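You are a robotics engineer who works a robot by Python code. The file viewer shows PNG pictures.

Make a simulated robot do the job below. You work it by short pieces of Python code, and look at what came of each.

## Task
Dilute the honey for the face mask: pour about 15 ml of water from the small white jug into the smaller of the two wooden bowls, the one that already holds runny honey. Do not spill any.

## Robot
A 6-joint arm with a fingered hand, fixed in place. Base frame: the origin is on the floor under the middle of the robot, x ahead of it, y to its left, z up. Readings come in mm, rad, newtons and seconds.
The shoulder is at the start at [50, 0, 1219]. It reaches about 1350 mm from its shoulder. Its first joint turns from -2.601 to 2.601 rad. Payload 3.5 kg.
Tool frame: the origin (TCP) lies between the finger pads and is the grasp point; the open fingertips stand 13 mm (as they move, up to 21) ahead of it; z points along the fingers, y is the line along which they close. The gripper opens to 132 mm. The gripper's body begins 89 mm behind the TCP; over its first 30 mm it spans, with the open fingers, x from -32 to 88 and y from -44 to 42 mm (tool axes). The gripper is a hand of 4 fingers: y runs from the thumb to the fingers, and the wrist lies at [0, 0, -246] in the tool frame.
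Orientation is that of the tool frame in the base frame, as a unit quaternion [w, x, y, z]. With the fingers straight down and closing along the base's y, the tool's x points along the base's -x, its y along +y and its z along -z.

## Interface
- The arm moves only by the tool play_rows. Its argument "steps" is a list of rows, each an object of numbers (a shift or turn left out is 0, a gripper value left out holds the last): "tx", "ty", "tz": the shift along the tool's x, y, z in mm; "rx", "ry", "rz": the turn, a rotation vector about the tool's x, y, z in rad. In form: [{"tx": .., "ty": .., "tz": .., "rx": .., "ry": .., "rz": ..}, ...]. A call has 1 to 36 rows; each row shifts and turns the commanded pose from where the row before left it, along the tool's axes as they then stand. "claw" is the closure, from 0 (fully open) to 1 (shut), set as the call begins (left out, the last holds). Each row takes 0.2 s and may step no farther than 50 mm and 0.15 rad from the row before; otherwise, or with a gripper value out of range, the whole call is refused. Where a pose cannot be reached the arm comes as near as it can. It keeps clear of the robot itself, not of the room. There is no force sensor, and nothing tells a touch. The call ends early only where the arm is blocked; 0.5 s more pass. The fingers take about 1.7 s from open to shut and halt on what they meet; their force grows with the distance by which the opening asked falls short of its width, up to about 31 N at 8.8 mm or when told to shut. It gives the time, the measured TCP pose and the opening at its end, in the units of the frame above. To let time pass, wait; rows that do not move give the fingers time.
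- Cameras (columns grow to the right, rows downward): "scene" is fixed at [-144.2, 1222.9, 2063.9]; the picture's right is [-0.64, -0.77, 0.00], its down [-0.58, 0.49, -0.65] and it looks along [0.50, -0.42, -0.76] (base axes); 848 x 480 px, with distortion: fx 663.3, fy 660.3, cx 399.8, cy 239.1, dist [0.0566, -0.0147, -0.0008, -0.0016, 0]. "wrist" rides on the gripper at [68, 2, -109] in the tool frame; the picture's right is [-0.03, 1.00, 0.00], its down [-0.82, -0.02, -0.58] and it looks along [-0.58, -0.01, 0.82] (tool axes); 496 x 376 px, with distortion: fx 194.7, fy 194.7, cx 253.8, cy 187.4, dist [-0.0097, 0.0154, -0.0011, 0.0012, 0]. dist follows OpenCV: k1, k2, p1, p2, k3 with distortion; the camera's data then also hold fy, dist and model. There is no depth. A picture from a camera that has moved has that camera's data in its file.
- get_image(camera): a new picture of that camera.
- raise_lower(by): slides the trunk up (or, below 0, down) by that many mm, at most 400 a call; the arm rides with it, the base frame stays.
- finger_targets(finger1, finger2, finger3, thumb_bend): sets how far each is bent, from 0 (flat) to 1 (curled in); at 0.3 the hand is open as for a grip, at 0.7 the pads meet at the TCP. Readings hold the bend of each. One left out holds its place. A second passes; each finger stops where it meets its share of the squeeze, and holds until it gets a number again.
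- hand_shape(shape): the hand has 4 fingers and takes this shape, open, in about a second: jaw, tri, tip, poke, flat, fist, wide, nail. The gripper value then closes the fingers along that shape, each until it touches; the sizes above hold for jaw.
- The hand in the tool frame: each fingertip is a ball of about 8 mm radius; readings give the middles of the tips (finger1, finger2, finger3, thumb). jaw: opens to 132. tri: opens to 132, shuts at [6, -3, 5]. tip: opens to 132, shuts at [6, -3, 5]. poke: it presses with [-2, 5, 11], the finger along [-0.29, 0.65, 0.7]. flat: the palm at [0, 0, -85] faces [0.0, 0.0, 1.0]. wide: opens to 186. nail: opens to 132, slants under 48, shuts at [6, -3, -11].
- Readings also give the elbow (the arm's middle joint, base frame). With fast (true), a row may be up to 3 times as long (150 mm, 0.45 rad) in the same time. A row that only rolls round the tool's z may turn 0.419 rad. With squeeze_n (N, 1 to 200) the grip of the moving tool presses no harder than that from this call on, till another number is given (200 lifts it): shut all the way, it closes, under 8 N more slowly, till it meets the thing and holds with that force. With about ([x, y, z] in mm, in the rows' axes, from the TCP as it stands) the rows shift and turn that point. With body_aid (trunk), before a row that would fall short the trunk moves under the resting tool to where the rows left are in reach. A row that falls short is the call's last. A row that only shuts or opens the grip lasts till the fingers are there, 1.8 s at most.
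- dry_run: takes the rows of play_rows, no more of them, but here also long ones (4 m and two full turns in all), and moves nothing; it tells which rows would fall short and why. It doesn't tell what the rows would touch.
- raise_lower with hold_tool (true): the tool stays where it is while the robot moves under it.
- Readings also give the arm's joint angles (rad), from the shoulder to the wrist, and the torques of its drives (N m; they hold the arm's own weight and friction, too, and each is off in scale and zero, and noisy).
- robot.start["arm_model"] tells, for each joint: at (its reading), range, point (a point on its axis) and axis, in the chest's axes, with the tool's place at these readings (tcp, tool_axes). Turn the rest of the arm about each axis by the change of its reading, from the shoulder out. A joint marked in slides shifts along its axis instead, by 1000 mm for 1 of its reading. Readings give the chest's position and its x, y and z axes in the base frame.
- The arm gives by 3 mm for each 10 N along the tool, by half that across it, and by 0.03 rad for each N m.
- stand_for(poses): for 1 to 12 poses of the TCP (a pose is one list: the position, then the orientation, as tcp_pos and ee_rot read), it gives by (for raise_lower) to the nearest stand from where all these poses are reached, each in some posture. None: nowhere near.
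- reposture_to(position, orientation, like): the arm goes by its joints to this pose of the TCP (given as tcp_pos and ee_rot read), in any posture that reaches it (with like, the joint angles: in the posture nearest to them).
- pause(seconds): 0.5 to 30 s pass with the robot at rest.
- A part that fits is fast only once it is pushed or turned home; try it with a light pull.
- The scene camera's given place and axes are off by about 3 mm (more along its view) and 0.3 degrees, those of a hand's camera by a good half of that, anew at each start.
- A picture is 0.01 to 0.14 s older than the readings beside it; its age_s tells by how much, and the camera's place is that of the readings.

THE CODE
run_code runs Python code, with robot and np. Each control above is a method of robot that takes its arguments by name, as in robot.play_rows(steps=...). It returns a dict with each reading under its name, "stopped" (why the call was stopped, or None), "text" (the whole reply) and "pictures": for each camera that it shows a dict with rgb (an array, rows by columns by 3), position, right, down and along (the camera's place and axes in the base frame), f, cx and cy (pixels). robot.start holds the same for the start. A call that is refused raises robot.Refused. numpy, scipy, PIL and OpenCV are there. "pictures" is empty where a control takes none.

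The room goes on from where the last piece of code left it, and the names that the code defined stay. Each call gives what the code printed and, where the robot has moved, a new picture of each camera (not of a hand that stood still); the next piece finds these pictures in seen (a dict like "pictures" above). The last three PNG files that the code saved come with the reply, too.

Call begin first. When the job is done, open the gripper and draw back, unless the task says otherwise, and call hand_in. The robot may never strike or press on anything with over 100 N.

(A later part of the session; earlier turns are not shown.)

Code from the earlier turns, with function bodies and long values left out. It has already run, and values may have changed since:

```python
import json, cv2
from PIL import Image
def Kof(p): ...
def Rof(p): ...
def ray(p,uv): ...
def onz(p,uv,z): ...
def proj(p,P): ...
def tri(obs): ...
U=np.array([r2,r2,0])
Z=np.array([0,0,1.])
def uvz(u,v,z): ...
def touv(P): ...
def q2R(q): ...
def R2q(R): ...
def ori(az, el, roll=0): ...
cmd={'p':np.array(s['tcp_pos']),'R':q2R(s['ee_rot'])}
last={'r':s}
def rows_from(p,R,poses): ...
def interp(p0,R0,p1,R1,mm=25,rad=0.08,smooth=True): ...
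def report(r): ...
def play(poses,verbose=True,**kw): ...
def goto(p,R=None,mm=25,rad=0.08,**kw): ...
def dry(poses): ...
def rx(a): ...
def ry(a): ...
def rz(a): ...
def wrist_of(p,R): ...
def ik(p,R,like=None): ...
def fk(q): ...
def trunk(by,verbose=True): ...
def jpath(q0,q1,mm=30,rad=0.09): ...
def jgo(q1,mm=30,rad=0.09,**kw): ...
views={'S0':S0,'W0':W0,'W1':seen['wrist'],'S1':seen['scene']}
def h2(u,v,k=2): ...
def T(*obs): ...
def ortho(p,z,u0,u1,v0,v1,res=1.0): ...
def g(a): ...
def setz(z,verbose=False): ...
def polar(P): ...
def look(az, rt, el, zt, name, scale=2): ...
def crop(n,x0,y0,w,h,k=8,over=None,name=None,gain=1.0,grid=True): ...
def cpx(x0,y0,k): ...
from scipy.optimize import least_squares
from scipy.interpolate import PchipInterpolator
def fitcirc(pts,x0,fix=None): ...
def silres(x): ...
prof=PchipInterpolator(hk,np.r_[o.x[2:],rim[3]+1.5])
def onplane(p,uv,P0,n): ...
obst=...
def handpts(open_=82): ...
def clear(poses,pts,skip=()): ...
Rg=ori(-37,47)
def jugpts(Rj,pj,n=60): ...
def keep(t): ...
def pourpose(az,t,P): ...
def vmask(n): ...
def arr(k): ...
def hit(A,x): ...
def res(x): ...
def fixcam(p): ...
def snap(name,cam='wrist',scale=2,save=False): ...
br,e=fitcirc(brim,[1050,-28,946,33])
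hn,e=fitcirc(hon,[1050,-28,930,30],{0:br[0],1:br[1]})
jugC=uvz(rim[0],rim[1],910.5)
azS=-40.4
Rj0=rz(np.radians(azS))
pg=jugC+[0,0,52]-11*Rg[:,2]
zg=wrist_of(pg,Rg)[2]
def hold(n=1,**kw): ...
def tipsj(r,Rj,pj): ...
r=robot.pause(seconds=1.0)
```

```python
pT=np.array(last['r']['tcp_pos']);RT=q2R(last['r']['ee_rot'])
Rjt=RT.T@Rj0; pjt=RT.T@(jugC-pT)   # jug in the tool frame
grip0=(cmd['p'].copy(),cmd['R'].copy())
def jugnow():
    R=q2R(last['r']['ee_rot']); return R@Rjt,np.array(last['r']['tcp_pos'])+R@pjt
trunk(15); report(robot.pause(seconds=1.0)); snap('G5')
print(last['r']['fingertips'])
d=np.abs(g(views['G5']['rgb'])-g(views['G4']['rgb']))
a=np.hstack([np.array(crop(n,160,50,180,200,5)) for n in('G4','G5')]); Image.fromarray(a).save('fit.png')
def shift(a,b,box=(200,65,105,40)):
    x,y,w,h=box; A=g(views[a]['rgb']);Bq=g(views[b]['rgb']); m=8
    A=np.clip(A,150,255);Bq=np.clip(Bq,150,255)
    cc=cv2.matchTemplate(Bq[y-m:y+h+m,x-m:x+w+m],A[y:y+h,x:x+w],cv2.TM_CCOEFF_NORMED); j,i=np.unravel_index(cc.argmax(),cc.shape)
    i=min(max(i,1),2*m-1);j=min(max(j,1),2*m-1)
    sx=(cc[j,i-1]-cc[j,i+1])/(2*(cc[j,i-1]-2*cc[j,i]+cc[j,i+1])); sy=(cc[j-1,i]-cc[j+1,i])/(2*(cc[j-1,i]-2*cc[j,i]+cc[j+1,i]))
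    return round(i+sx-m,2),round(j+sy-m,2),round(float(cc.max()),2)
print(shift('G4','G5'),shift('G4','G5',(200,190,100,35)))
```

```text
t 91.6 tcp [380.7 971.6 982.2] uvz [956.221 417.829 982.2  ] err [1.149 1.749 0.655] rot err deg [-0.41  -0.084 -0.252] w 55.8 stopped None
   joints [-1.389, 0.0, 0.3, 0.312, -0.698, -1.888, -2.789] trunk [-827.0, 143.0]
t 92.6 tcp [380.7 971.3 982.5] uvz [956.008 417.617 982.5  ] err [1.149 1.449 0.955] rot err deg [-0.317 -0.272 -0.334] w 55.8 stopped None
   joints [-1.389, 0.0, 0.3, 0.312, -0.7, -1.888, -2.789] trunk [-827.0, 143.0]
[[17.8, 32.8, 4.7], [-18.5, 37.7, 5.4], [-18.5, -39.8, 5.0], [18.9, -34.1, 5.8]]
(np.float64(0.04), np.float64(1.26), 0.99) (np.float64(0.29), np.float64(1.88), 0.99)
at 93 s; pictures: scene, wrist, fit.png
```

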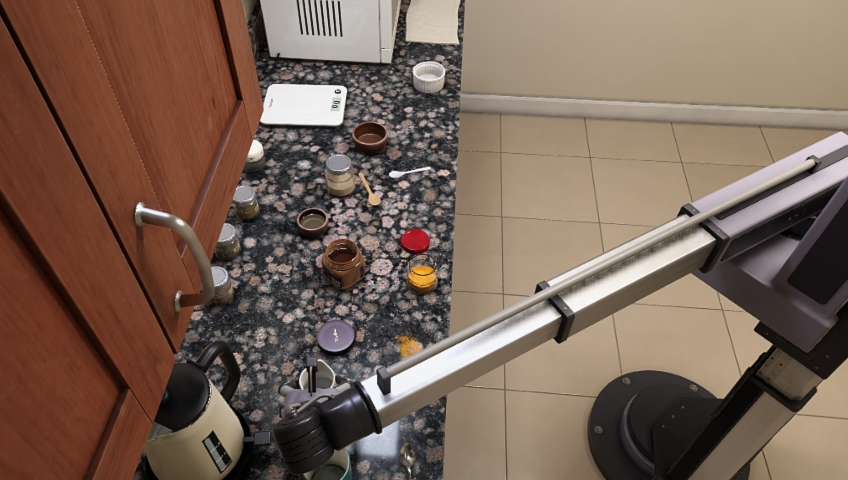

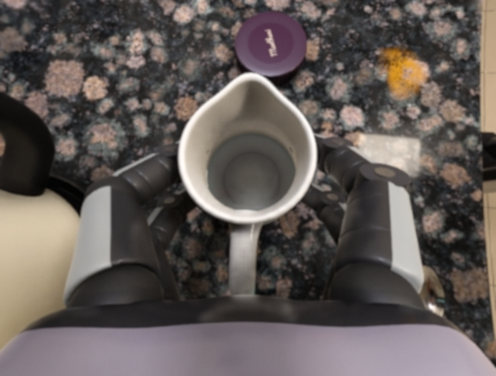

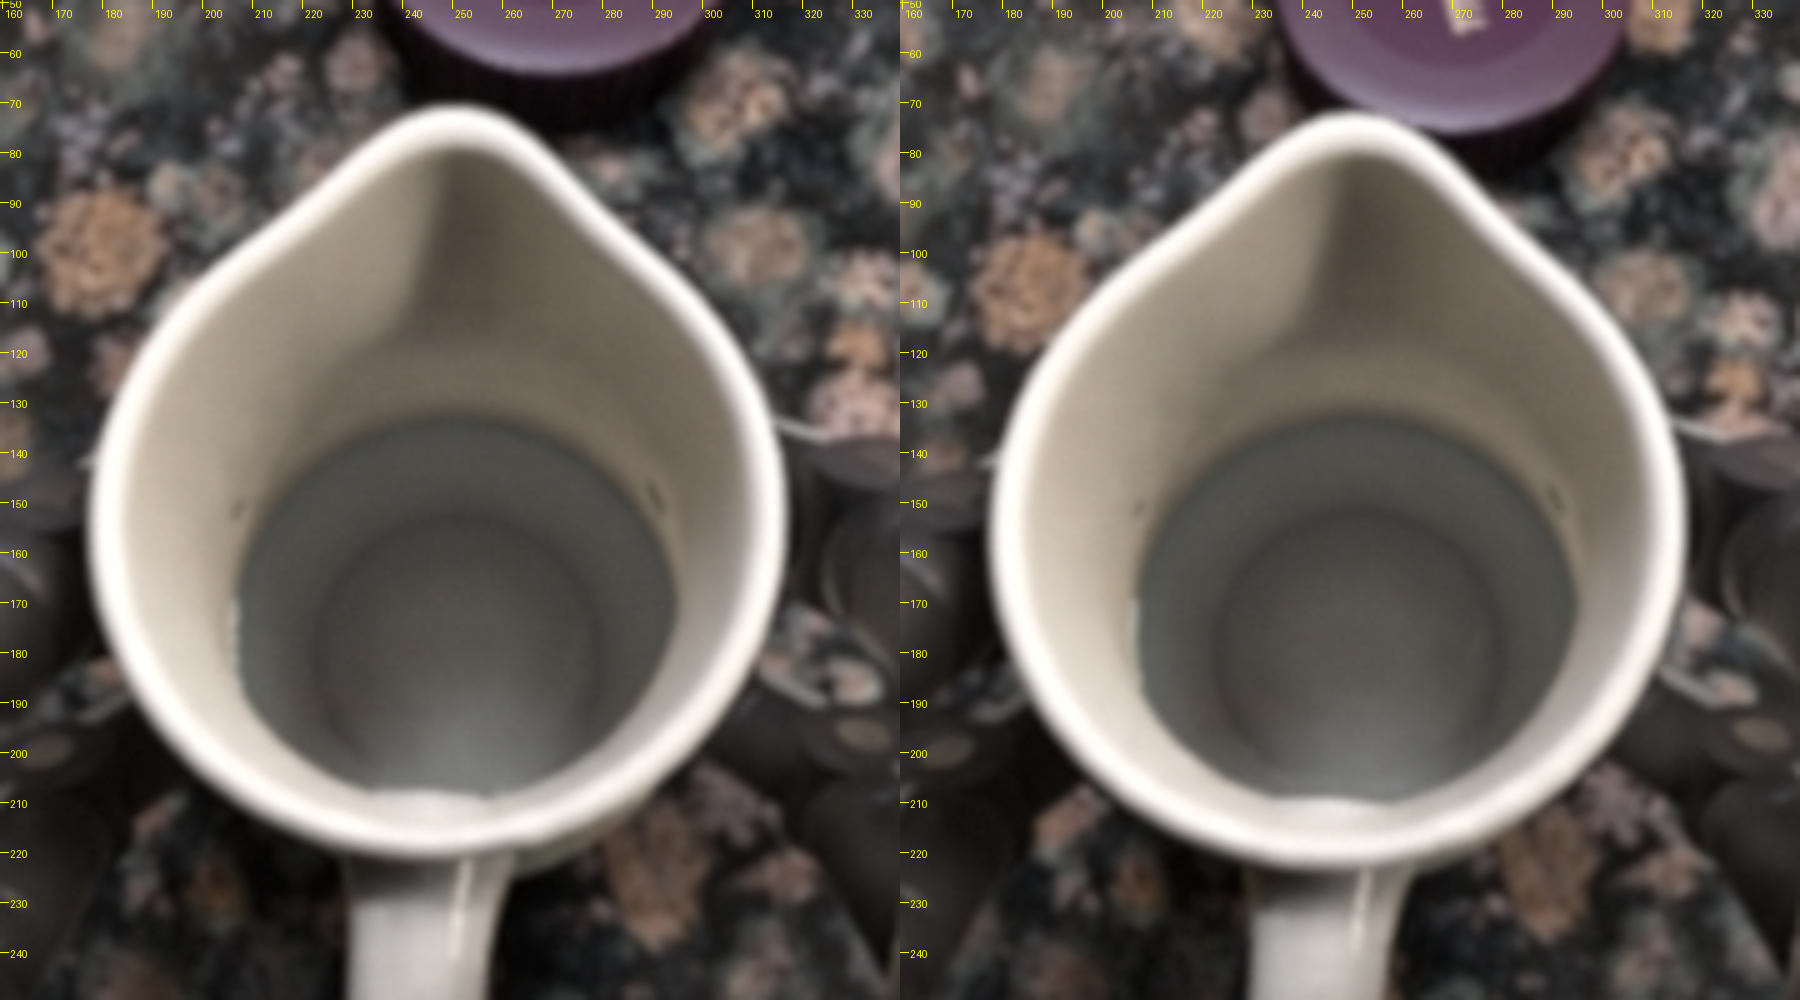

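```python
robot.pause(seconds=3); snap('G6'); print(shift('G4','G6'),shift('G4','G6',(200,190,100,35)))
setz(1275,True); r=robot.pause(seconds=2); snap('G7'); print(shift('G4','G7'),shift('G4','G7',(200,190,100,35)),r['fingertips'])
```

```text
(np.float64(0.08), np.float64(1.29), 0.99) (np.float64(0.34), np.float64(1.9), 0.99)
t 97.5 tcp [ 380.1  970.8 1095.2] uvz [ 955.231  417.688 1095.2  ] err [0.549 0.949 0.406] rot err deg [-0.378 -0.251 -0.475] w 55.8 stopped None
   joints [-1.389, 0.0, 0.3, 0.312, -0.7, -1.888, -2.789] trunk [-940.0, 30.0]
(np.float64(-0.03), np.float64(1.43), 0.95) (np.float64(0.22), np.float64(2.12), 0.98) [[17.8, 32.8, 4.7], [-18.5, 37.7, 5.4], [-18.5, -39.8, 5.0], [18.9, -34.1, 5.8]]
at 99 s; pictures: scene, wrist
```

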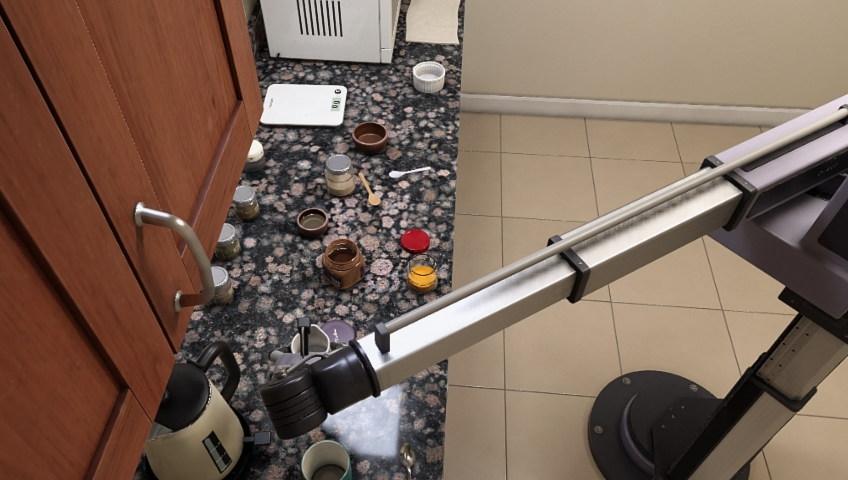

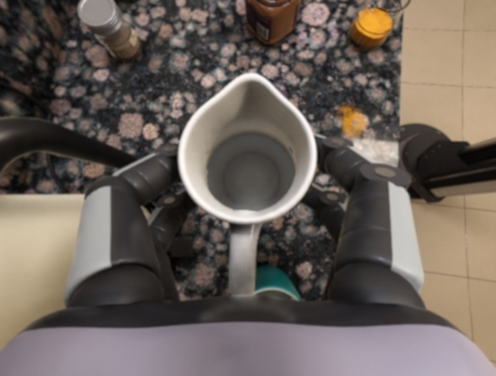

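```python
dR=ry(np.radians(-1.3)); c0=np.array([0,0,64.])
pjt=pjt+Rjt@(c0-dR@c0); Rjt=Rjt@dR
obst['bowl']=(br[0],br[1],35.5,945); obst['honey']=(958,97,50,996)
th=np.linspace(0,2*np.pi,36,endpoint=False)
JP=np.vstack([np.c_[prof(h)*np.cos(th),prof(h)*np.sin(th),h+0*th] for h in np.linspace(0,100.6,26)]+[[[32.5,0,79],[36.2,0,90],[40.4,0,100.7],[-73,0,70],[-65,0,90],[-60,0,35]]])
lip=np.array([38.5,0,101.])
def pourpose(az,t,P,zw=None):
    Rj=rz(np.radians(az))@ry(np.radians(t)); R=Rj@Rjt.T; pj=P-Rj@lip; p=pj-R@pjt
    if zw is not None: p=p+[0,0,zw-wrist_of(p,R)[2]]
    return p,R
def jugtool(): return pjt+JP@Rjt.T
def lipof(p,R): return p+R@(pjt+Rjt@lip)
Bc=uvz(br[0],br[1],970)
for az in(-62,-66,-70):
    for t in(0,20,40,50,55,60,65):
        po=pourpose(az,t,Bc,1232); q=ik(*po); print(az,t,np.round(q[1]),np.round(np.degrees(q[[0,3,4,5]])),'lip z',round(lipof(*po)[2]),'jug',clear([po],jugtool()),'hand',clear([po],handpts(70)))
print(touv(lipof(cmd['p'],cmd['R'])))
```

```text
-62 0 1085.0 [ -56.  -39. -106. -161.] lip z 1093 jug {'honey': 55, 'bowl': 47} hand {'honey': 30}
-62 20 1058.0 [ -53.  -21.  -97. -159.] lip z 1031 jug {'honey': 42, 'bowl': 4, 'counter': 30} hand {'honey': 6}
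-62 40 1028.0 [ -49.   -2.  -89. -161.] lip z 993 jug {'honey': 39, 'bowl': 5, 'counter': 13} hand {'honey': 4, 'bowl': 44, 'counter': 54}
-62 50 1013.0 [ -47.    7.  -86. -164.] lip z 985 jug {'honey': 38, 'bowl': 9, 'counter': 19} hand {'honey': 4, 'bowl': 45, 'counter': 53}
-62 55 1007.0 [ -46.   12.  -84. -165.] lip z 984 jug {'honey': 38, 'bowl': 13, 'counter': 25} hand {'honey': 4, 'bowl': 46, 'sp2': 60, 'counter': 55}
-62 60 1000.0 [ -44.   17.  -83. -167.] lip z 985 jug {'honey': 38, 'bowl': 18, 'counter': 34} hand {'honey': 4, 'bowl': 49, 'counter': 58}
-62 65 995.0 [ -43.   22.  -82. -168.] lip z 987 jug {'honey': 38, 'bowl': 24, 'counter': 44} hand {'honey': 4, 'lidjar': 57, 'bowl': 52}
-66 0 1098.0 [ -55.  -38. -109. -158.] lip z 1093 jug {'honey': 57, 'bowl': 47} hand {'honey': 30}
-66 20 1068.0 [ -53.  -20.  -99. -155.] lip z 1031 jug {'honey': 46, 'bowl': 4, 'counter': 30} hand {'honey': 10}
-66 40 1033.0 [ -49.   -2.  -89. -157.] lip z 993 jug {'honey': 44, 'bowl': 5, 'counter': 13} hand {'honey': 9, 'bowl': 44, 'sp2': 59, 'counter': 54}
-66 50 1015.0 [ -47.    7.  -85. -160.] lip z 985 jug {'honey': 44, 'bowl': 9, 'counter': 19} hand {'honey': 9, 'bowl': 45, 'sp2': 58, 'counter': 53}
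-66 55 1007.0 [ -46.   12.  -83. -161.] lip z 984 jug {'honey': 43, 'bowl': 13, 'counter': 25} hand {'honey': 9, 'bowl': 46, 'sp2': 57, 'counter': 55}
-66 60 999.0 [ -44.   17.  -82. -163.] lip z 985 jug {'honey': 43, 'bowl': 18, 'counter': 34} hand {'honey': 10, 'bowl': 49, 'sp2': 57, 'counter': 58}
-66 65 992.0 [ -43.   22.  -81. -164.] lip z 987 jug {'honey': 43, 'bowl': 24, 'counter': 44} hand {'honey': 10, 'lidjar': 59, 'bowl': 52, 'sp2': 59}
-70 0 1110.0 [ -55.  -37. -111. -155.] lip z 1093 jug {'honey': 60, 'bowl': 47} hand {'honey': 30}
-70 20 1077.0 [ -52.  -20. -100. -152.] lip z 1031 jug {'honey': 50, 'bowl': 4, 'counter': 30} hand {'honey': 15}
-70 40 1037.0 [ -49.   -2.  -89. -153.] lip z 993 jug {'honey': 49, 'bowl': 5, 'counter': 13} hand {'honey': 15, 'bowl': 44, 'sp2': 58, 'counter': 54}
-70 50 1017.0 [ -47.    7.  -85. -156.] lip z 985 jug {'honey': 49, 'bowl': 9, 'counter': 19} hand {'honey': 16, 'bowl': 45, 'sp2': 56, 'counter': 53}
-70 55 1008.0 [ -46.   11.  -83. -157.] lip z 984 jug {'honey': 49, 'bowl': 13, 'counter': 25} hand {'honey': 16, 'bowl': 46, 'sp2': 56, 'counter': 55}
-70 60 999.0 [ -45.   16.  -81. -159.] lip z 985 jug {'honey': 49, 'bowl': 18, 'counter': 34} hand {'honey': 17, 'bowl': 49, 'sp2': 56, 'counter': 58}
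-70 65 990.0 [ -43.   21.  -79. -160.] lip z 987 jug {'honey': 49, 'bowl': 24, 'counter': 44} hand {'honey': 17, 'lidjar': 58, 'bowl': 52, 'sp2': 58}
[ 958.192  376.964 1140.517]
at 99 s; pictures: none, as the robot has not moved
```

```python
for u0 in(1000,1030,1060,1090):
    a=touv(onplane(views['S0'],(140,215),u0*U,U));b=touv(onplane(views['S0'],(179,301),u0*U,U));c=touv(onplane(views['S0'],(177,350),u0*U,U)); print(u0,a,b,a[2]-b[2],'bottom',c[2])
def track(keys,zw,mm=20,deg=3):
    # keys: (az,tilt,lip xy); smooth start and stop, wrist height fixed
    K=np.array([[a,t,P[0],P[1]] for a,t,P in keys],float)
    d=np.r_[0,np.cumsum([max(np.abs(K[i+1,:2]-K[i,:2]).max()/deg,np.linalg.norm(K[i+1,2:]-K[i,2:])/mm,1e-3) for i in range(len(K)-1)])]
    n=int(np.ceil(d[-1]*1.57)); f=PchipInterpolator(d,K)
    return [pourpose(k[0],k[1],np.array([k[2],k[3],970]),zw) for k in f(d[-1]*(1-np.cos(np.pi*np.arange(1,n+1)/n))/2)]
def state(p=None,R=None):
    p=cmd['p'] if p is None else p; R=cmd['R'] if R is None else R
    Rj=R@Rjt; return np.degrees(np.arctan2(-Rj[0,1],Rj[1,1])),np.degrees(np.arctan2(-Rj[2,0],Rj[2,2])),lipof(p,R)
def check(ps):
    Q=np.array([ik(*x) for x in ps]); print('n',len(ps),'r',Q[:,1].min().round(),Q[:,1].max().round(),'q5',np.degrees(Q[:,3]).min().round(),np.degrees(Q[:,3]).max().round(),'q6',np.degrees(Q[:,4]).min().round(),'q7',np.degrees(Q[:,5]).min().round(),np.degrees(Q[:,5]).max().round())
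    print('jug',clear(ps,jugtool()),'hand',clear(ps,handpts(70)))
setz(1270)
print(state())
ps=track([state(),(-48,0,uvz(965,200,0)),(-62,0,uvz(1040,0,0))],1270,mm=20)
check(ps)
play(ps); robot.pause(seconds=1); snap('P0'); print(shift('G4','P0'))
```

```text
1000 [1000.     627.175 1674.419] [1000.     625.938 1553.989] 120.42917259832393 bottom 1520.9950262271313
1030 [1030.     583.918 1624.532] [1030.     582.524 1488.768] 135.76408342003697 bottom 1451.57189314482
1060 [1060.     540.662 1574.645] [1060.     539.11  1423.546] 151.09899424175 bottom 1382.1487600625094
1090 [1090.     497.405 1524.758] [1090.     495.696 1358.324] 166.43390506346327 bottom 1312.7256269801983
(np.float64(-39.95893959982646), np.float64(-1.2398704330727182), array([ 410.991,  944.098, 1135.517]))
n 31 r 1030.0 1088.0 q5 -40.0 -39.0 q6 -108.0 q7 -161.0 -160.0
jug {'honey': 34} hand {'honey': 57}
t 107.2 tcp [ 717.3  772.3 1086.7] uvz [1053.306   38.891 1086.7  ] err [1.96  0.436 0.518] rot err deg [ 0.131 -0.12  -0.044] w 55.8 stopped None
   joints [-1.004, 0.0, 0.297, 0.307, -0.672, -1.873, -2.784] trunk [-935.0, 35.0]
(np.float64(-0.28), np.float64(2.82), 0.92)
at 108 s; pictures: scene, wrist
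```

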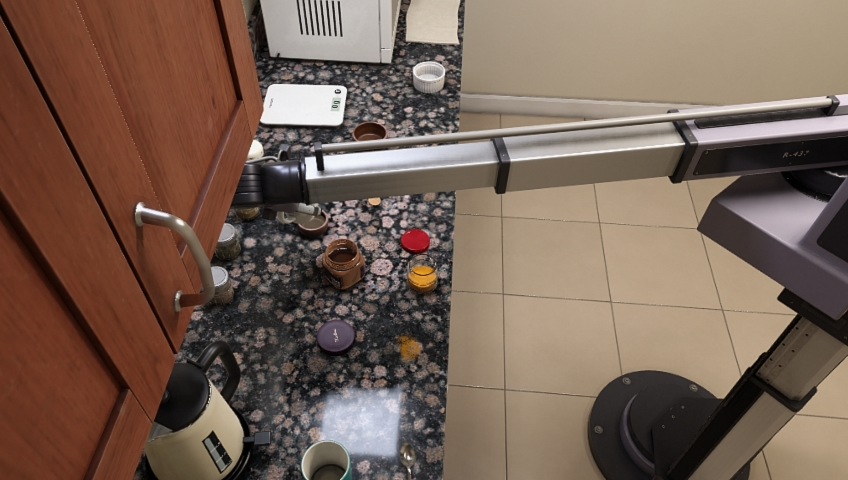

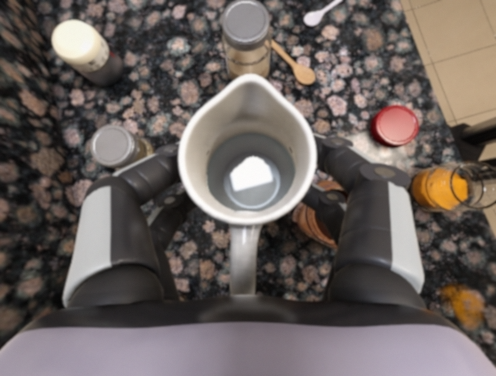

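```python
azP=-72; Fp=np.array([np.cos(np.radians(azP)),np.sin(np.radians(azP)),0]); Bc=uvz(br[0],br[1],970); aim=Bc-5*Fp
ps=track([state(),(-66,15,uvz(1048,-12,0)),(azP,40,aim)],1270,mm=15,deg=2.5); check(ps)
play(ps); r=robot.pause(seconds=1.5); snap('P1'); print(shift('G4','P1'),shift('G4','P1',(200,190,100,35)),r['fingertips'])
def circ(c,r,n=60): t=np.linspace(0,2*np.pi,n); return c+r*np.c_[np.cos(t),np.sin(t),0*t]
def overlay():
    Rj,pj=jugnow(); return [(jugpts(Rj,pj),'red'),(circ(uvz(*br[:3]),br[3]),'lime'),(circ(uvz(*hn[:3]),hn[3]),'cyan')]
a=np.hstack([np.array(crop(n,160,0,180,240,4,overlay() if n=='P1' else None)) for n in('G4','P1')]); Image.fromarray(a).save('fit.png')
```

```text
n 26 r 1042.0 1082.0 q5 -38.0 -2.0 q6 -107.0 q7 -160.0 -151.0
jug {'honey': 42, 'bowl': 36, 'counter': 51} hand {'honey': 15, 'sp2': 57}
t 113.9 tcp [ 743.8  783.5 1024.7] uvz [1079.964   28.072 1024.7  ] err [0.968 1.084 0.854] rot err deg [-0.266  0.041 -0.265] w 55.5 stopped None
   joints [-0.857, 0.0, 0.276, 0.288, -0.045, -1.562, -2.634] trunk [-935.0, 35.0]
(np.float64(0.03), np.float64(3.7), 0.78) (np.float64(-6.98), np.float64(-1.06), 0.36) [[17.8, 32.8, 4.7], [-18.5, 37.7, 5.4], [-18.5, -39.8, 5.0], [18.0, -33.9, 4.6]]
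at 115 s; pictures: scene, wrist, fit.png
```

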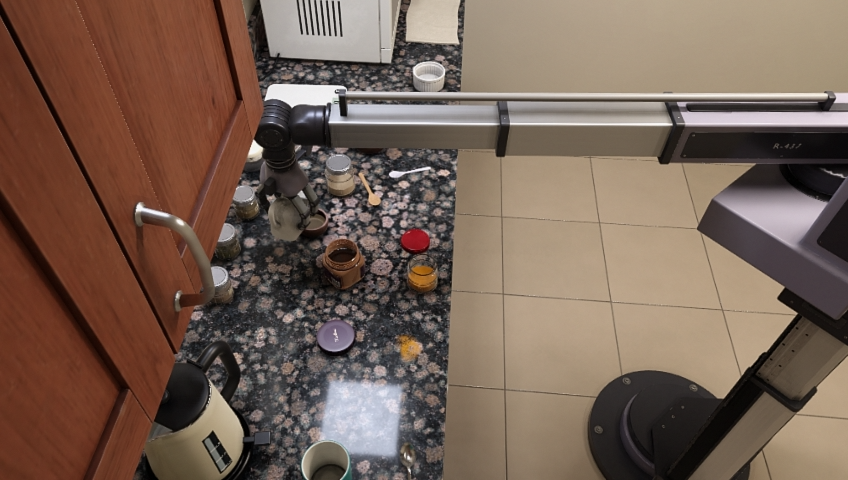

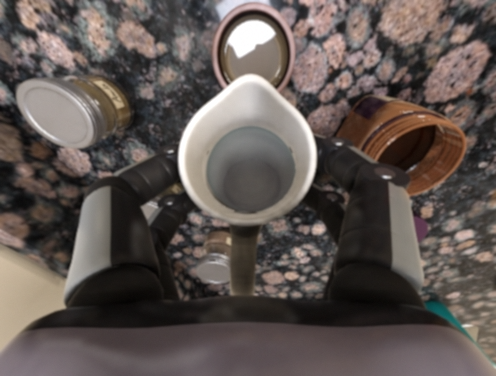

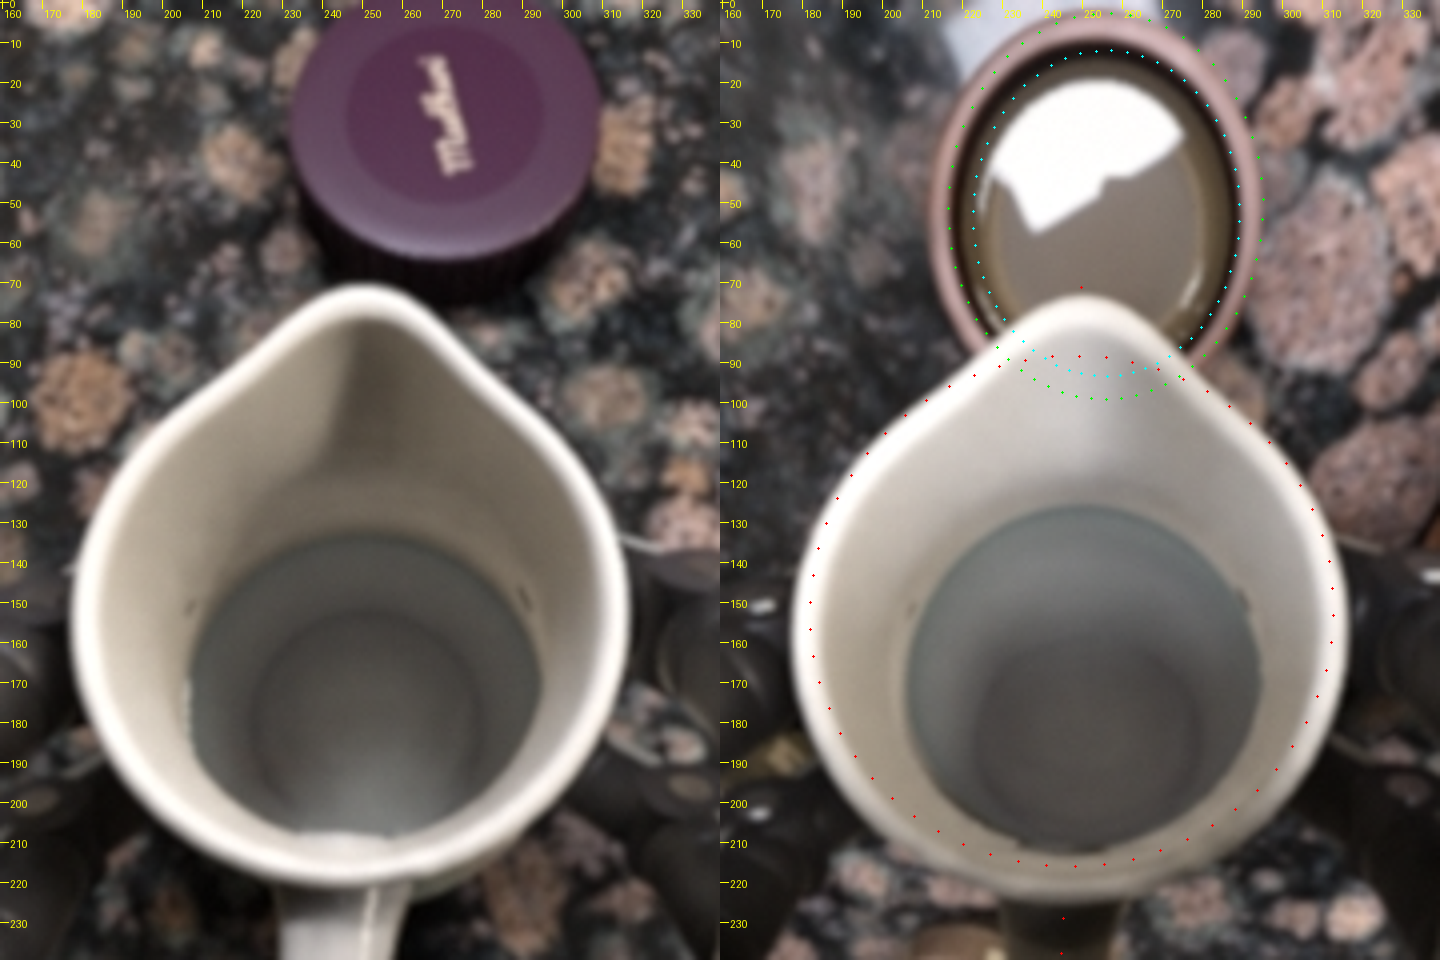

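```python
def adj(deg):
    global pjt,Rjt
    dR=ry(np.radians(deg)); c0=np.array([0,0,62.]); pjt=pjt+Rjt@(c0-dR@c0); Rjt=Rjt@dR
adj(-2.0)
Np=np.cross(Z,Fp); aim=Bc-5*Fp+1.0*Np
ps=track([state(),(azP,50,aim)],1270,mm=15,deg=2); check(ps); play(ps)
for zw in(1240,1232,1228):
    print(zw); [ (print(t,round(lipof(*pourpose(azP,t,aim,zw))[2])),check([pourpose(azP,t,aim,zw)])) for t in(50,54,60)]
setz(1240,True); last['r']=robot.pause(seconds=1.5); snap('P2'); snap('SP2','scene')
crop('P2',160,0,180,240,5,overlay(),name='fit'); crop('SP2',240,120,140,180,6,name='sc')
```

```text
n 10 r 1017.0 1041.0 q5 -2.0 8.0 q6 -89.0 q7 -154.0 -151.0
jug {'honey': 52, 'bowl': 35, 'counter': 51} hand {'honey': 21, 'sp2': 56}
t 117.9 tcp [ 744.6  784.9 1028.5] uvz [1081.52    28.496 1028.5  ] err [0.953 1.757 0.81 ] rot err deg [-0.054 -0.005 -0.229] w 55.5 stopped None
   joints [-0.813, 0.0, 0.264, 0.274, 0.14, -1.456, -2.683] trunk [-935.0, 35.0]
1240
50 994
n 1 r 1017.0 1017.0 q5 8.0 8.0 q6 -83.0 q7 -154.0 -154.0
jug {'honey': 52, 'bowl': 19, 'counter': 28} hand {'honey': 21, 'bowl': 50, 'sp2': 51, 'sp3': 59}
54 994
n 1 r 1009.0 1009.0 q5 12.0 12.0 q6 -82.0 q7 -155.0 -155.0
jug {'honey': 52, 'bowl': 22, 'counter': 33} hand {'honey': 23, 'bowl': 52, 'sp2': 51, 'sp3': 59}
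60 995
n 1 r 998.0 998.0 q5 17.0 17.0 q6 -79.0 q7 -157.0 -157.0
jug {'honey': 53, 'bowl': 29, 'counter': 44} hand {'honey': 23, 'bowl': 56, 'sp2': 53, 'sp3': 59}
1232
50 986
n 1 r 1017.0 1017.0 q5 8.0 8.0 q6 -83.0 q7 -154.0 -154.0
jug {'honey': 52, 'bowl': 13, 'counter': 20} hand {'honey': 21, 'bowl': 47, 'sp2': 51, 'sp3': 59, 'counter': 53}
54 986
n 1 r 1009.0 1009.0 q5 12.0 12.0 q6 -82.0 q7 -155.0 -155.0
jug {'honey': 52, 'bowl': 17, 'counter': 25} hand {'honey': 21, 'bowl': 48, 'sp2': 51, 'sp3': 59, 'counter': 55}
60 987
n 1 r 998.0 998.0 q5 17.0 17.0 q6 -79.0 q7 -157.0 -157.0
jug {'honey': 52, 'bowl': 23, 'counter': 36} hand {'honey': 23, 'bowl': 52, 'sp2': 52, 'sp3': 59}
1228
50 982
n 1 r 1017.0 1017.0 q5 8.0 8.0 q6 -83.0 q7 -154.0 -154.0
jug {'honey': 52, 'bowl': 11, 'counter': 16} hand {'honey': 21, 'bowl': 45, 'sp2': 51, 'sp3': 59, 'counter': 49}
54 982
n 1 r 1009.0 1009.0 q5 12.0 12.0 q6 -82.0 q7 -155.0 -155.0
jug {'honey': 52, 'bowl': 14, 'counter': 21} hand {'honey': 21, 'bowl': 47, 'sp2': 51, 'sp3': 59, 'counter': 51}
60 983
n 1 r 998.0 998.0 q5 17.0 17.0 q6 -79.0 q7 -157.0 -157.0
jug {'honey': 52, 'bowl': 20, 'counter': 32} hand {'honey': 22, 'bowl': 50, 'sp2': 51, 'sp3': 59, 'counter': 56}
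t 119.0 tcp [743.9 783.5 997.2] uvz [1080.035   28.001  997.2  ] err [ 0.253  0.357 -0.49 ] rot err deg [-0.033 -0.157 -0.338] w 55.5 stopped None
   joints [-0.813, 0.0, 0.264, 0.274, 0.138, -1.456, -2.683] trunk [-905.0, 65.0]
at 120 s; pictures: scene, wrist, fit.png, sc.png
```

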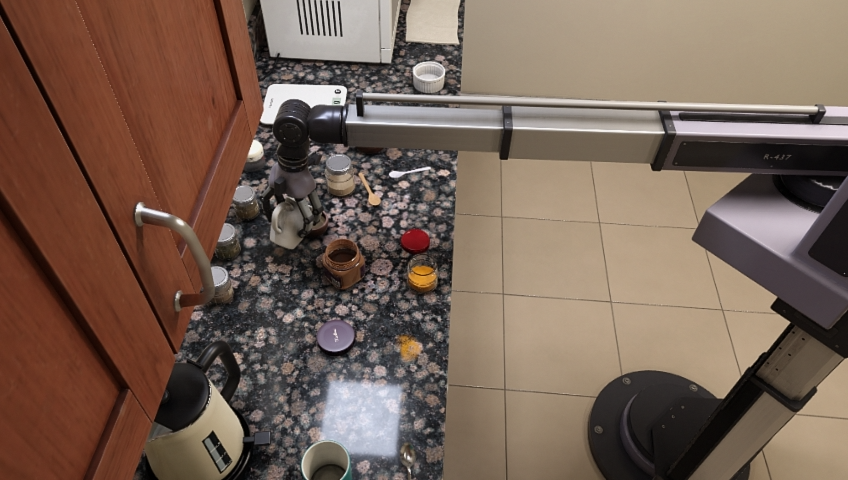

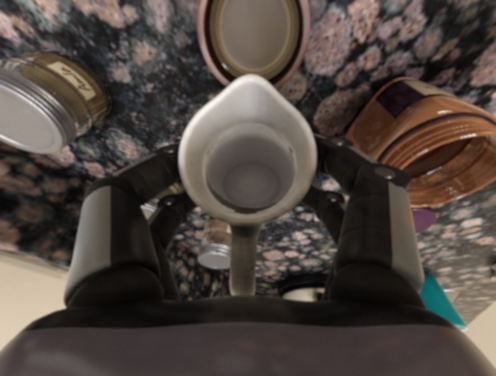

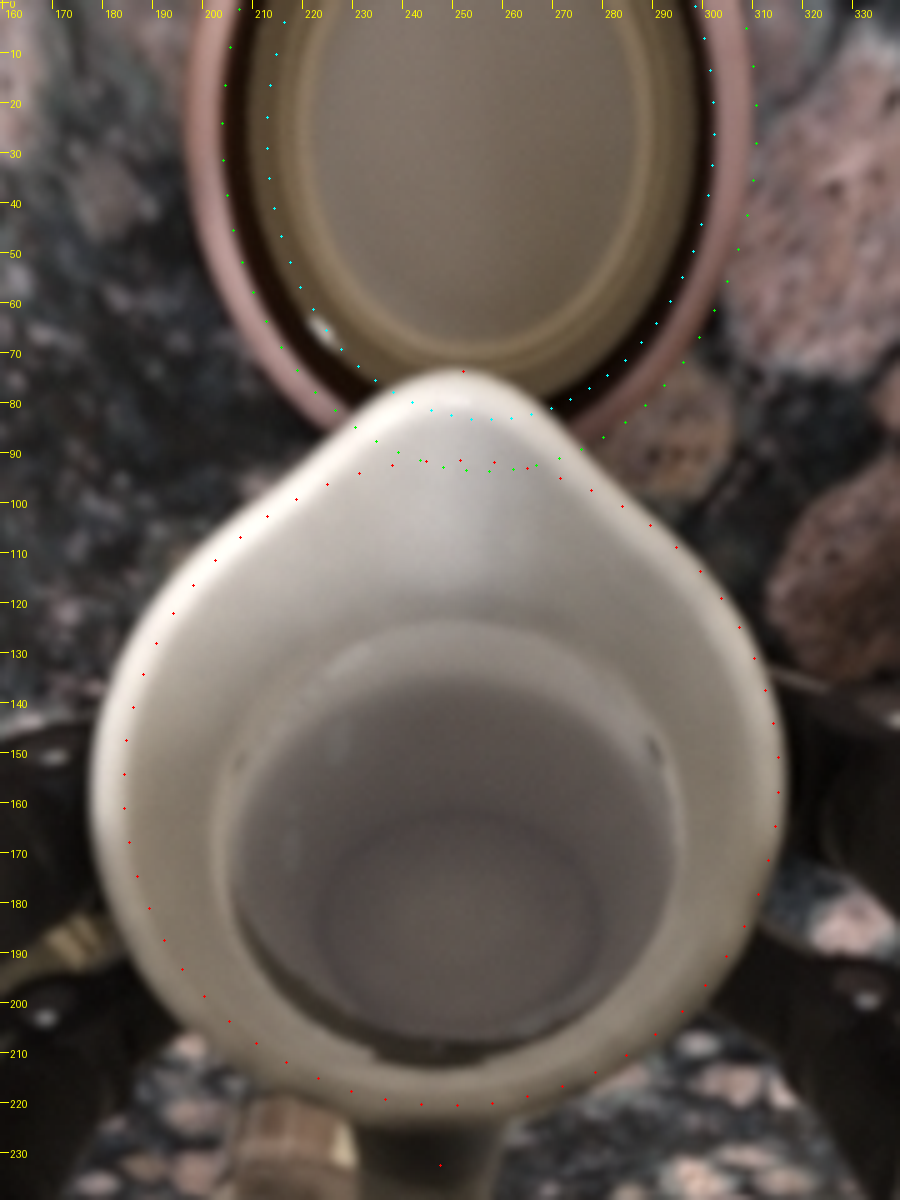

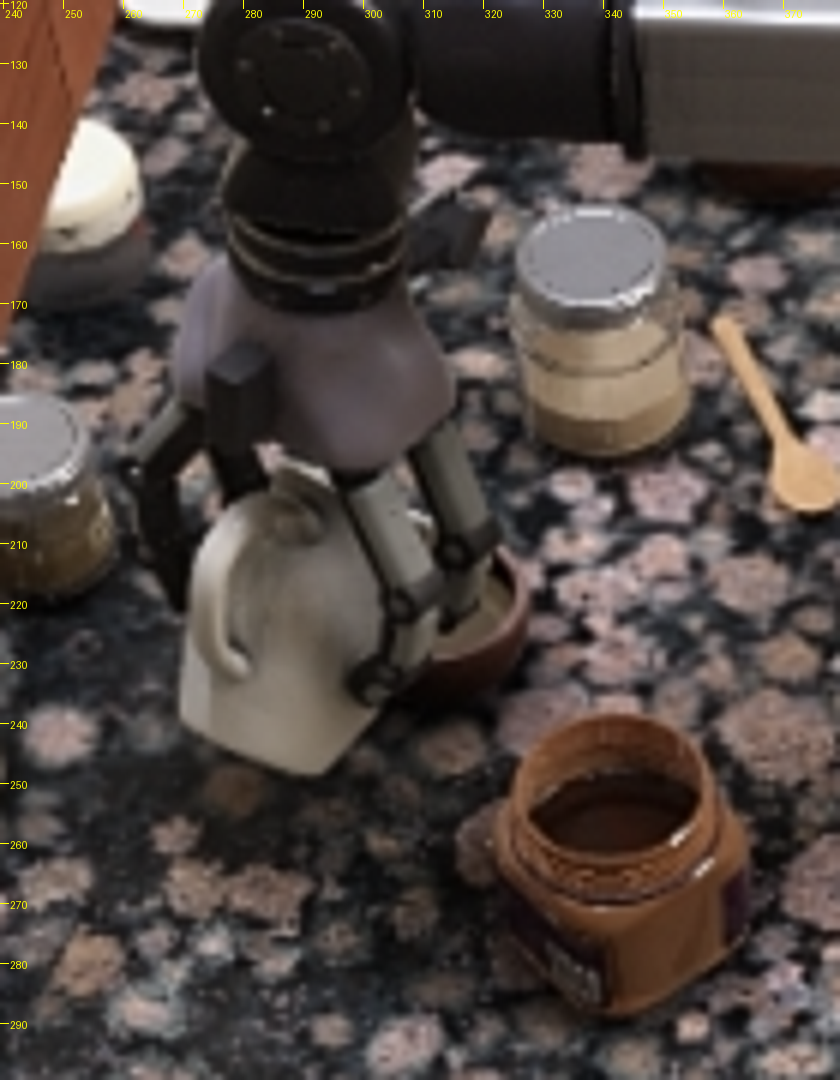

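```python
from scipy.ndimage import map_coordinates, gaussian_filter1d
ZW=1228
def tilt(t,deg=0.7,verbose=False):
    t0=state()[1]; n=max(1,int(np.ceil(abs(t-t0)/deg)))
    zw=wrist_of(cmd['p'],cmd['R'])[2]
    return play([pourpose(azP,t0+(t-t0)*i/n,aim,zw) for i in range(1,n+1)],verbose=verbose)
def mtilt(r): 
    Rj=q2R(r['ee_rot'])@Rjt; return round(np.degrees(np.arctan2(-Rj[2,0],Rj[2,2])),2)
def level(n,phis=None,verbose=False,zlo=926):
    p=views[n]; lin=((p['rgb']/255.)**2.2); I=lin[...,0]+lin[...,1]
    c0=uvz(br[0],br[1],0); away=c0-p['position']; a0=np.arctan2(away[1],away[0])
    if phis is None: phis=np.r_[np.arange(-80,-39,4),np.arange(40,81,4)]
    zs=np.arange(952,zlo,-0.1); E1=[];E2=[];ph=[]
    sh=np.zeros(3)
    for it in range(2):
        E1=[];E2=[];ph=[]
        for f in phis:
            a=a0+np.radians(f); e=np.array([np.cos(a),np.sin(a),0])
            # walk across the rim inward, then down the wall
            q0=proj(p,c0+sh+32.5*e+[0,0,945])[0]; q1=proj(p,c0+sh+27*e+[0,0,928])[0]
            n_=int(np.linalg.norm(q1-q0)*10); s_=np.linspace(-0.15,1.1,n_); uv=q0+s_[:,None]*(q1-q0)
            if uv.min()<1: continue
            v=map_coordinates(I,[uv[:,1],uv[:,0]],order=3); d=gaussian_filter1d(v,4,order=1)
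            i=np.argmin(d[:int(n_*.6)]); k=i+np.argmin(v[i:int(n_*.85)]); 
            if k+5>=n_: continue
            j=k+np.argmax(d[k:min(n_,k+55)])
            E1.append(uv[i]);E2.append(uv[j]);ph.append(f)
        P1=np.array([onz(p,q,944.5) for q in E1])
        o=least_squares(lambda x:np.r_[np.linalg.norm(P1[:,:2]-c0[:2]-x[:2],axis=1)-x[2],(x[2]-29.8)*1.0],[0,0,29.8],loss='soft_l1',f_scale=.2); sh=np.r_[o.x[:2],0]
    cc=c0+sh; zz=[]
    for q in E2:
        o_,d=ray(p,q); w=(o_-cc)[:2]; A=d[:2]@d[:2];Bq=w@d[:2];Cq=w@w-(o.x[2]-0.3)**2
        t=(-Bq+np.sqrt(max(Bq*Bq-A*Cq,0)))/A; zz.append(o_[2]+t*d[2])
    zz=np.array(zz); ph=np.array(ph)
    if verbose: print(np.round(o.x,2),np.round(zz,1))
    return round(float(np.median(zz)),2),round(float(np.median(zz[ph<0])),2),round(float(np.median(zz[ph>0])),2)
print(level('P2',verbose=True))
for n in('B2','B3','W2'): print(n,level(n,np.arange(-50,51,5)))
tilt(52); setz(ZW); last['r']=robot.pause(seconds=1.5); report(last['r']); snap('P3'); print(mtilt(last['r']),level('P3',verbose=True))
crop('P3',170,0,160,170,6,name='fit',gain=1.2)
```

```text
[ 2.57  0.26 30.48] [926.3 926.8 927.  926.3 927.1 927.5 926.8 926.8 928.1 928.4 928.  926.8
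 927.1 926.7 926.3 926.3 925.9 925.9 925.9 926.3 925.7 925.3]
(926.72, 926.99, 926.28)
B2 (928.3, 928.05, 928.31)
B3 (929.06, 928.92, 929.78)
W2 (929.14, 929.08, 929.15)
t 124.0 tcp [744.2 784.3 987.7] uvz [1080.813   28.355  987.7  ] err [0.506 1.301 0.328] rot err deg [-0.092  0.052 -0.321] w 55.5 stopped None
   joints [-0.805, 0.0, 0.262, 0.272, 0.175, -1.443, -2.693] trunk [-893.0, 77.0]
[ 1.71 -1.31 30.34] [926.6 927.1 927.2 927.  927.1 927.4 927.4 927.2 926.9 928.  928.6 927.
 927.  926.3 927.1 926.2 926.7 926.4 926.3 925.8 926.1 925.6]
51.93 (926.97, 927.17, 926.32)
at 124 s; pictures: scene, wrist, fit.png
```

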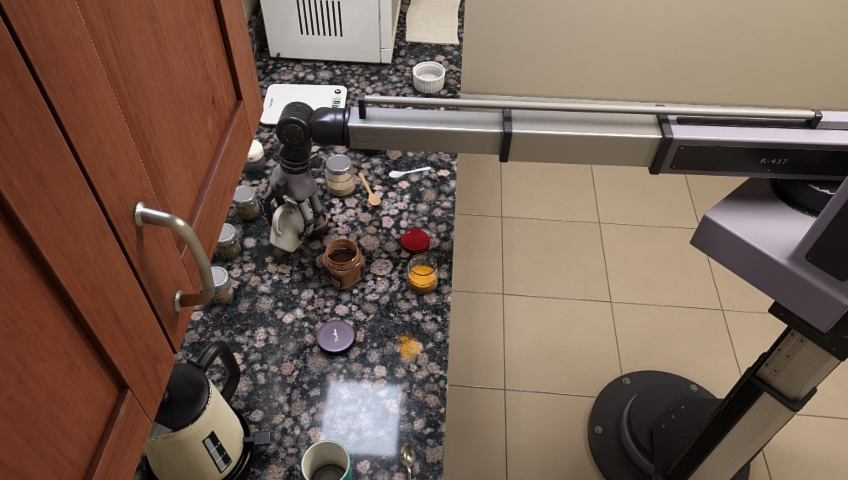

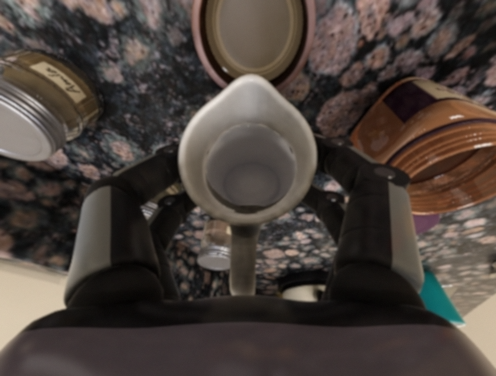

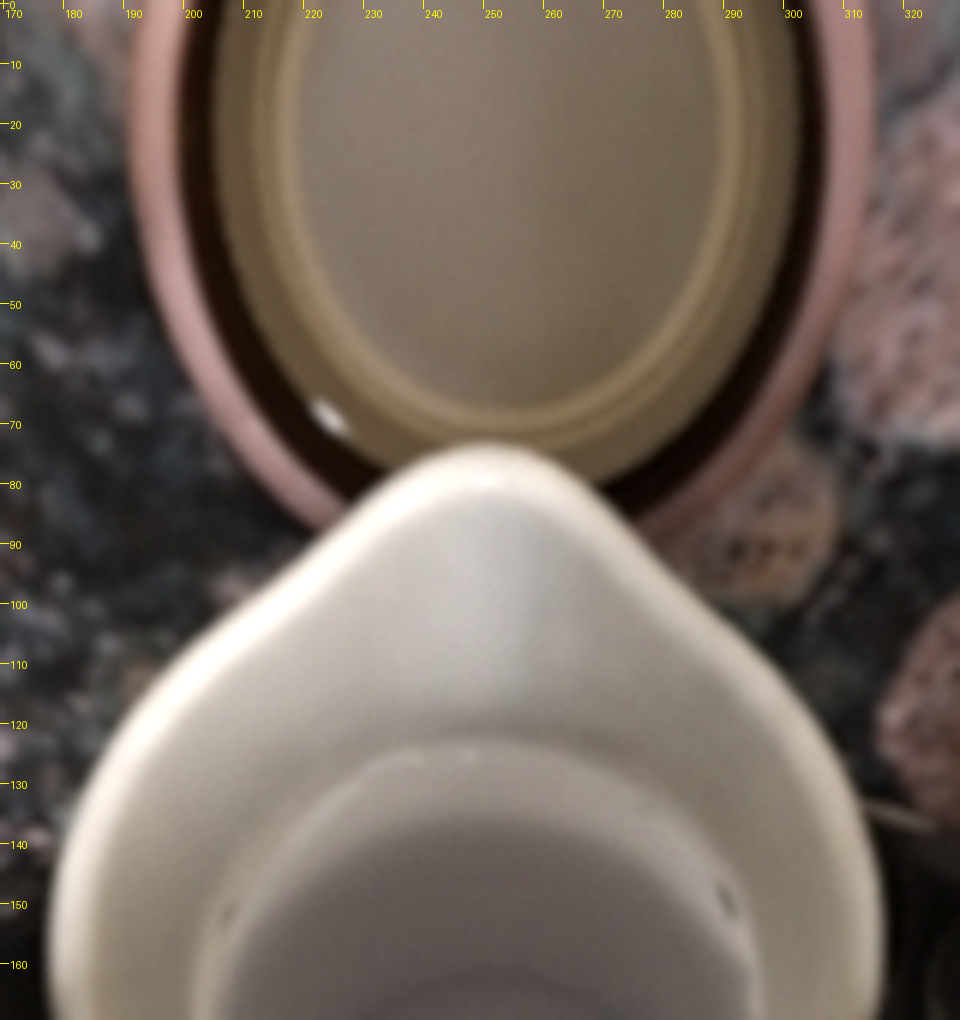

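```python
def edges(n,phis,gam=1.0):
    p=views[n]; lin=(p['rgb']/255.)**gam; I=lin[...,0]+lin[...,1]
    c0=uvz(br[0],br[1],0); away=c0-p['position']; a0=np.arctan2(away[1],away[0]); sh=np.zeros(3)
    for it in range(2):
        E1=[];E2=[];ph=[]
        for f in phis:
            a=a0+np.radians(f); e=np.array([np.cos(a),np.sin(a),0])
            q0=proj(p,c0+sh+32.5*e+[0,0,945])[0]; q1=proj(p,c0+sh+26*e+[0,0,926])[0]
            n_=int(np.linalg.norm(q1-q0)*10); s_=np.linspace(-0.1,1.1,n_); uv=q0+s_[:,None]*(q1-q0)
            if uv.min()<1: continue
            v=map_coordinates(I,[uv[:,1],uv[:,0]],order=3); d=gaussian_filter1d(v,4,order=1)
            i=np.argmin(d[:int(n_*.55)]); k=i+np.argmin(v[i:int(n_*.75)])
            if k+5>=n_: continue
            j=k+np.argmax(d[k:min(n_,k+65)])
            E1.append(uv[i]);E2.append(uv[j]);ph.append(f)
        P1=np.array([onz(p,q,944.5) for q in E1])
        o=least_squares(lambda x:np.r_[np.linalg.norm(P1[:,:2]-c0[:2]-x[:2],axis=1)-x[2],(x[2]-29.6)*1.0],[0,0,29.6],loss='soft_l1',f_scale=.2); sh=np.r_[o.x[:2],0]
    return dict(n=n,c=c0+sh,r=o.x[2],E2=E2,ph=np.array(ph),rays=[ray(p,q) for q in E2])
def rad_at(E,z): return np.array([np.linalg.norm((o+d*(z-o[2])/d[2]-E['c'])[:2]) for o,d in E['rays']])
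PH=np.r_[np.arange(-88,-39,4),np.arange(40,89,4)]; PB=np.arange(-60,61,4)
for gam in(1.0,2.2):
    Es=[edges(n,PH,gam) for n in('P2','P3')]+[edges(n,PB,gam) for n in('B2','B3')]+[edges('P1',np.r_[np.arange(-120,-49,5),np.arange(50,121,5)],gam)]
    o=least_squares(lambda x:np.concatenate([rad_at(E,x[0])-(E['r']+x[1]) for E in Es]),[930,0],loss='soft_l1',f_scale=.2)
    print(gam,o.x,np.median(np.abs(o.fun)),[round(E['r'],2) for E in Es],[round(float(np.median(rad_at(E,o.x[0])-E['r'])),2) for E in Es])
```

```text
1.0 [932.34   -1.058] 0.22615423753063624 [np.float64(30.15), np.float64(30.03), np.float64(30.46), np.float64(30.49), np.float64(30.03)] [-0.88, -1.0, -0.94, -1.33, -4.35]
2.2 [930.446  -1.458] 0.2660794550391401 [np.float64(30.57), np.float64(30.39), np.float64(31.16), np.float64(31.53), np.float64(30.23)] [-1.24, -1.26, -1.58, -1.54, -4.71]
at 124 s; pictures: none, as the robot has not moved
```

```python
def gauge(n,ph=None):
    E=edges(n,PH if ph is None else ph); zs=np.arange(920,945,0.05)
    D=np.array([rad_at(E,z)-(E['r']-1.0*(944.5-z)/12.2) for z in zs[::10]])
    zz=np.array([np.interp(0,-D[:,i],zs[::10]) for i in range(D.shape[1])])
    w=np.abs(E['ph'])<=72
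    return np.round([np.median(zz[w]),np.median(zz[w&(E['ph']<0)]),np.median(zz[w&(E['ph']>0)])],2)
print(gauge('P2'),gauge('P3'))
def strip(ns,name='strip',box=(190,0,125,150),k=4):
    a=np.hstack([np.array(crop(n,*box,k,gain=1.15)) for n in ns]); Image.fromarray(a).save(name+'.png')
ns=[]
for t in(53,54,55,56):
    tilt(t); r=robot.pause(seconds=1.0); last['r']=r; n='T%d'%t; snap(n); ns.append(n); print(t,mtilt(r),gauge(n))
strip(ns)
```

```text
[932.63 932.73 932.53] [932.25 932.28 932.19]
53 52.82 [931.96 932.03 931.9 ]
54 53.75 [932.11 932.11 932.12]
55 54.91 [931.99 932.17 931.89]
56 55.88 [931.96 931.99 931.87]
at 132 s; pictures: scene, wrist, strip.png
```

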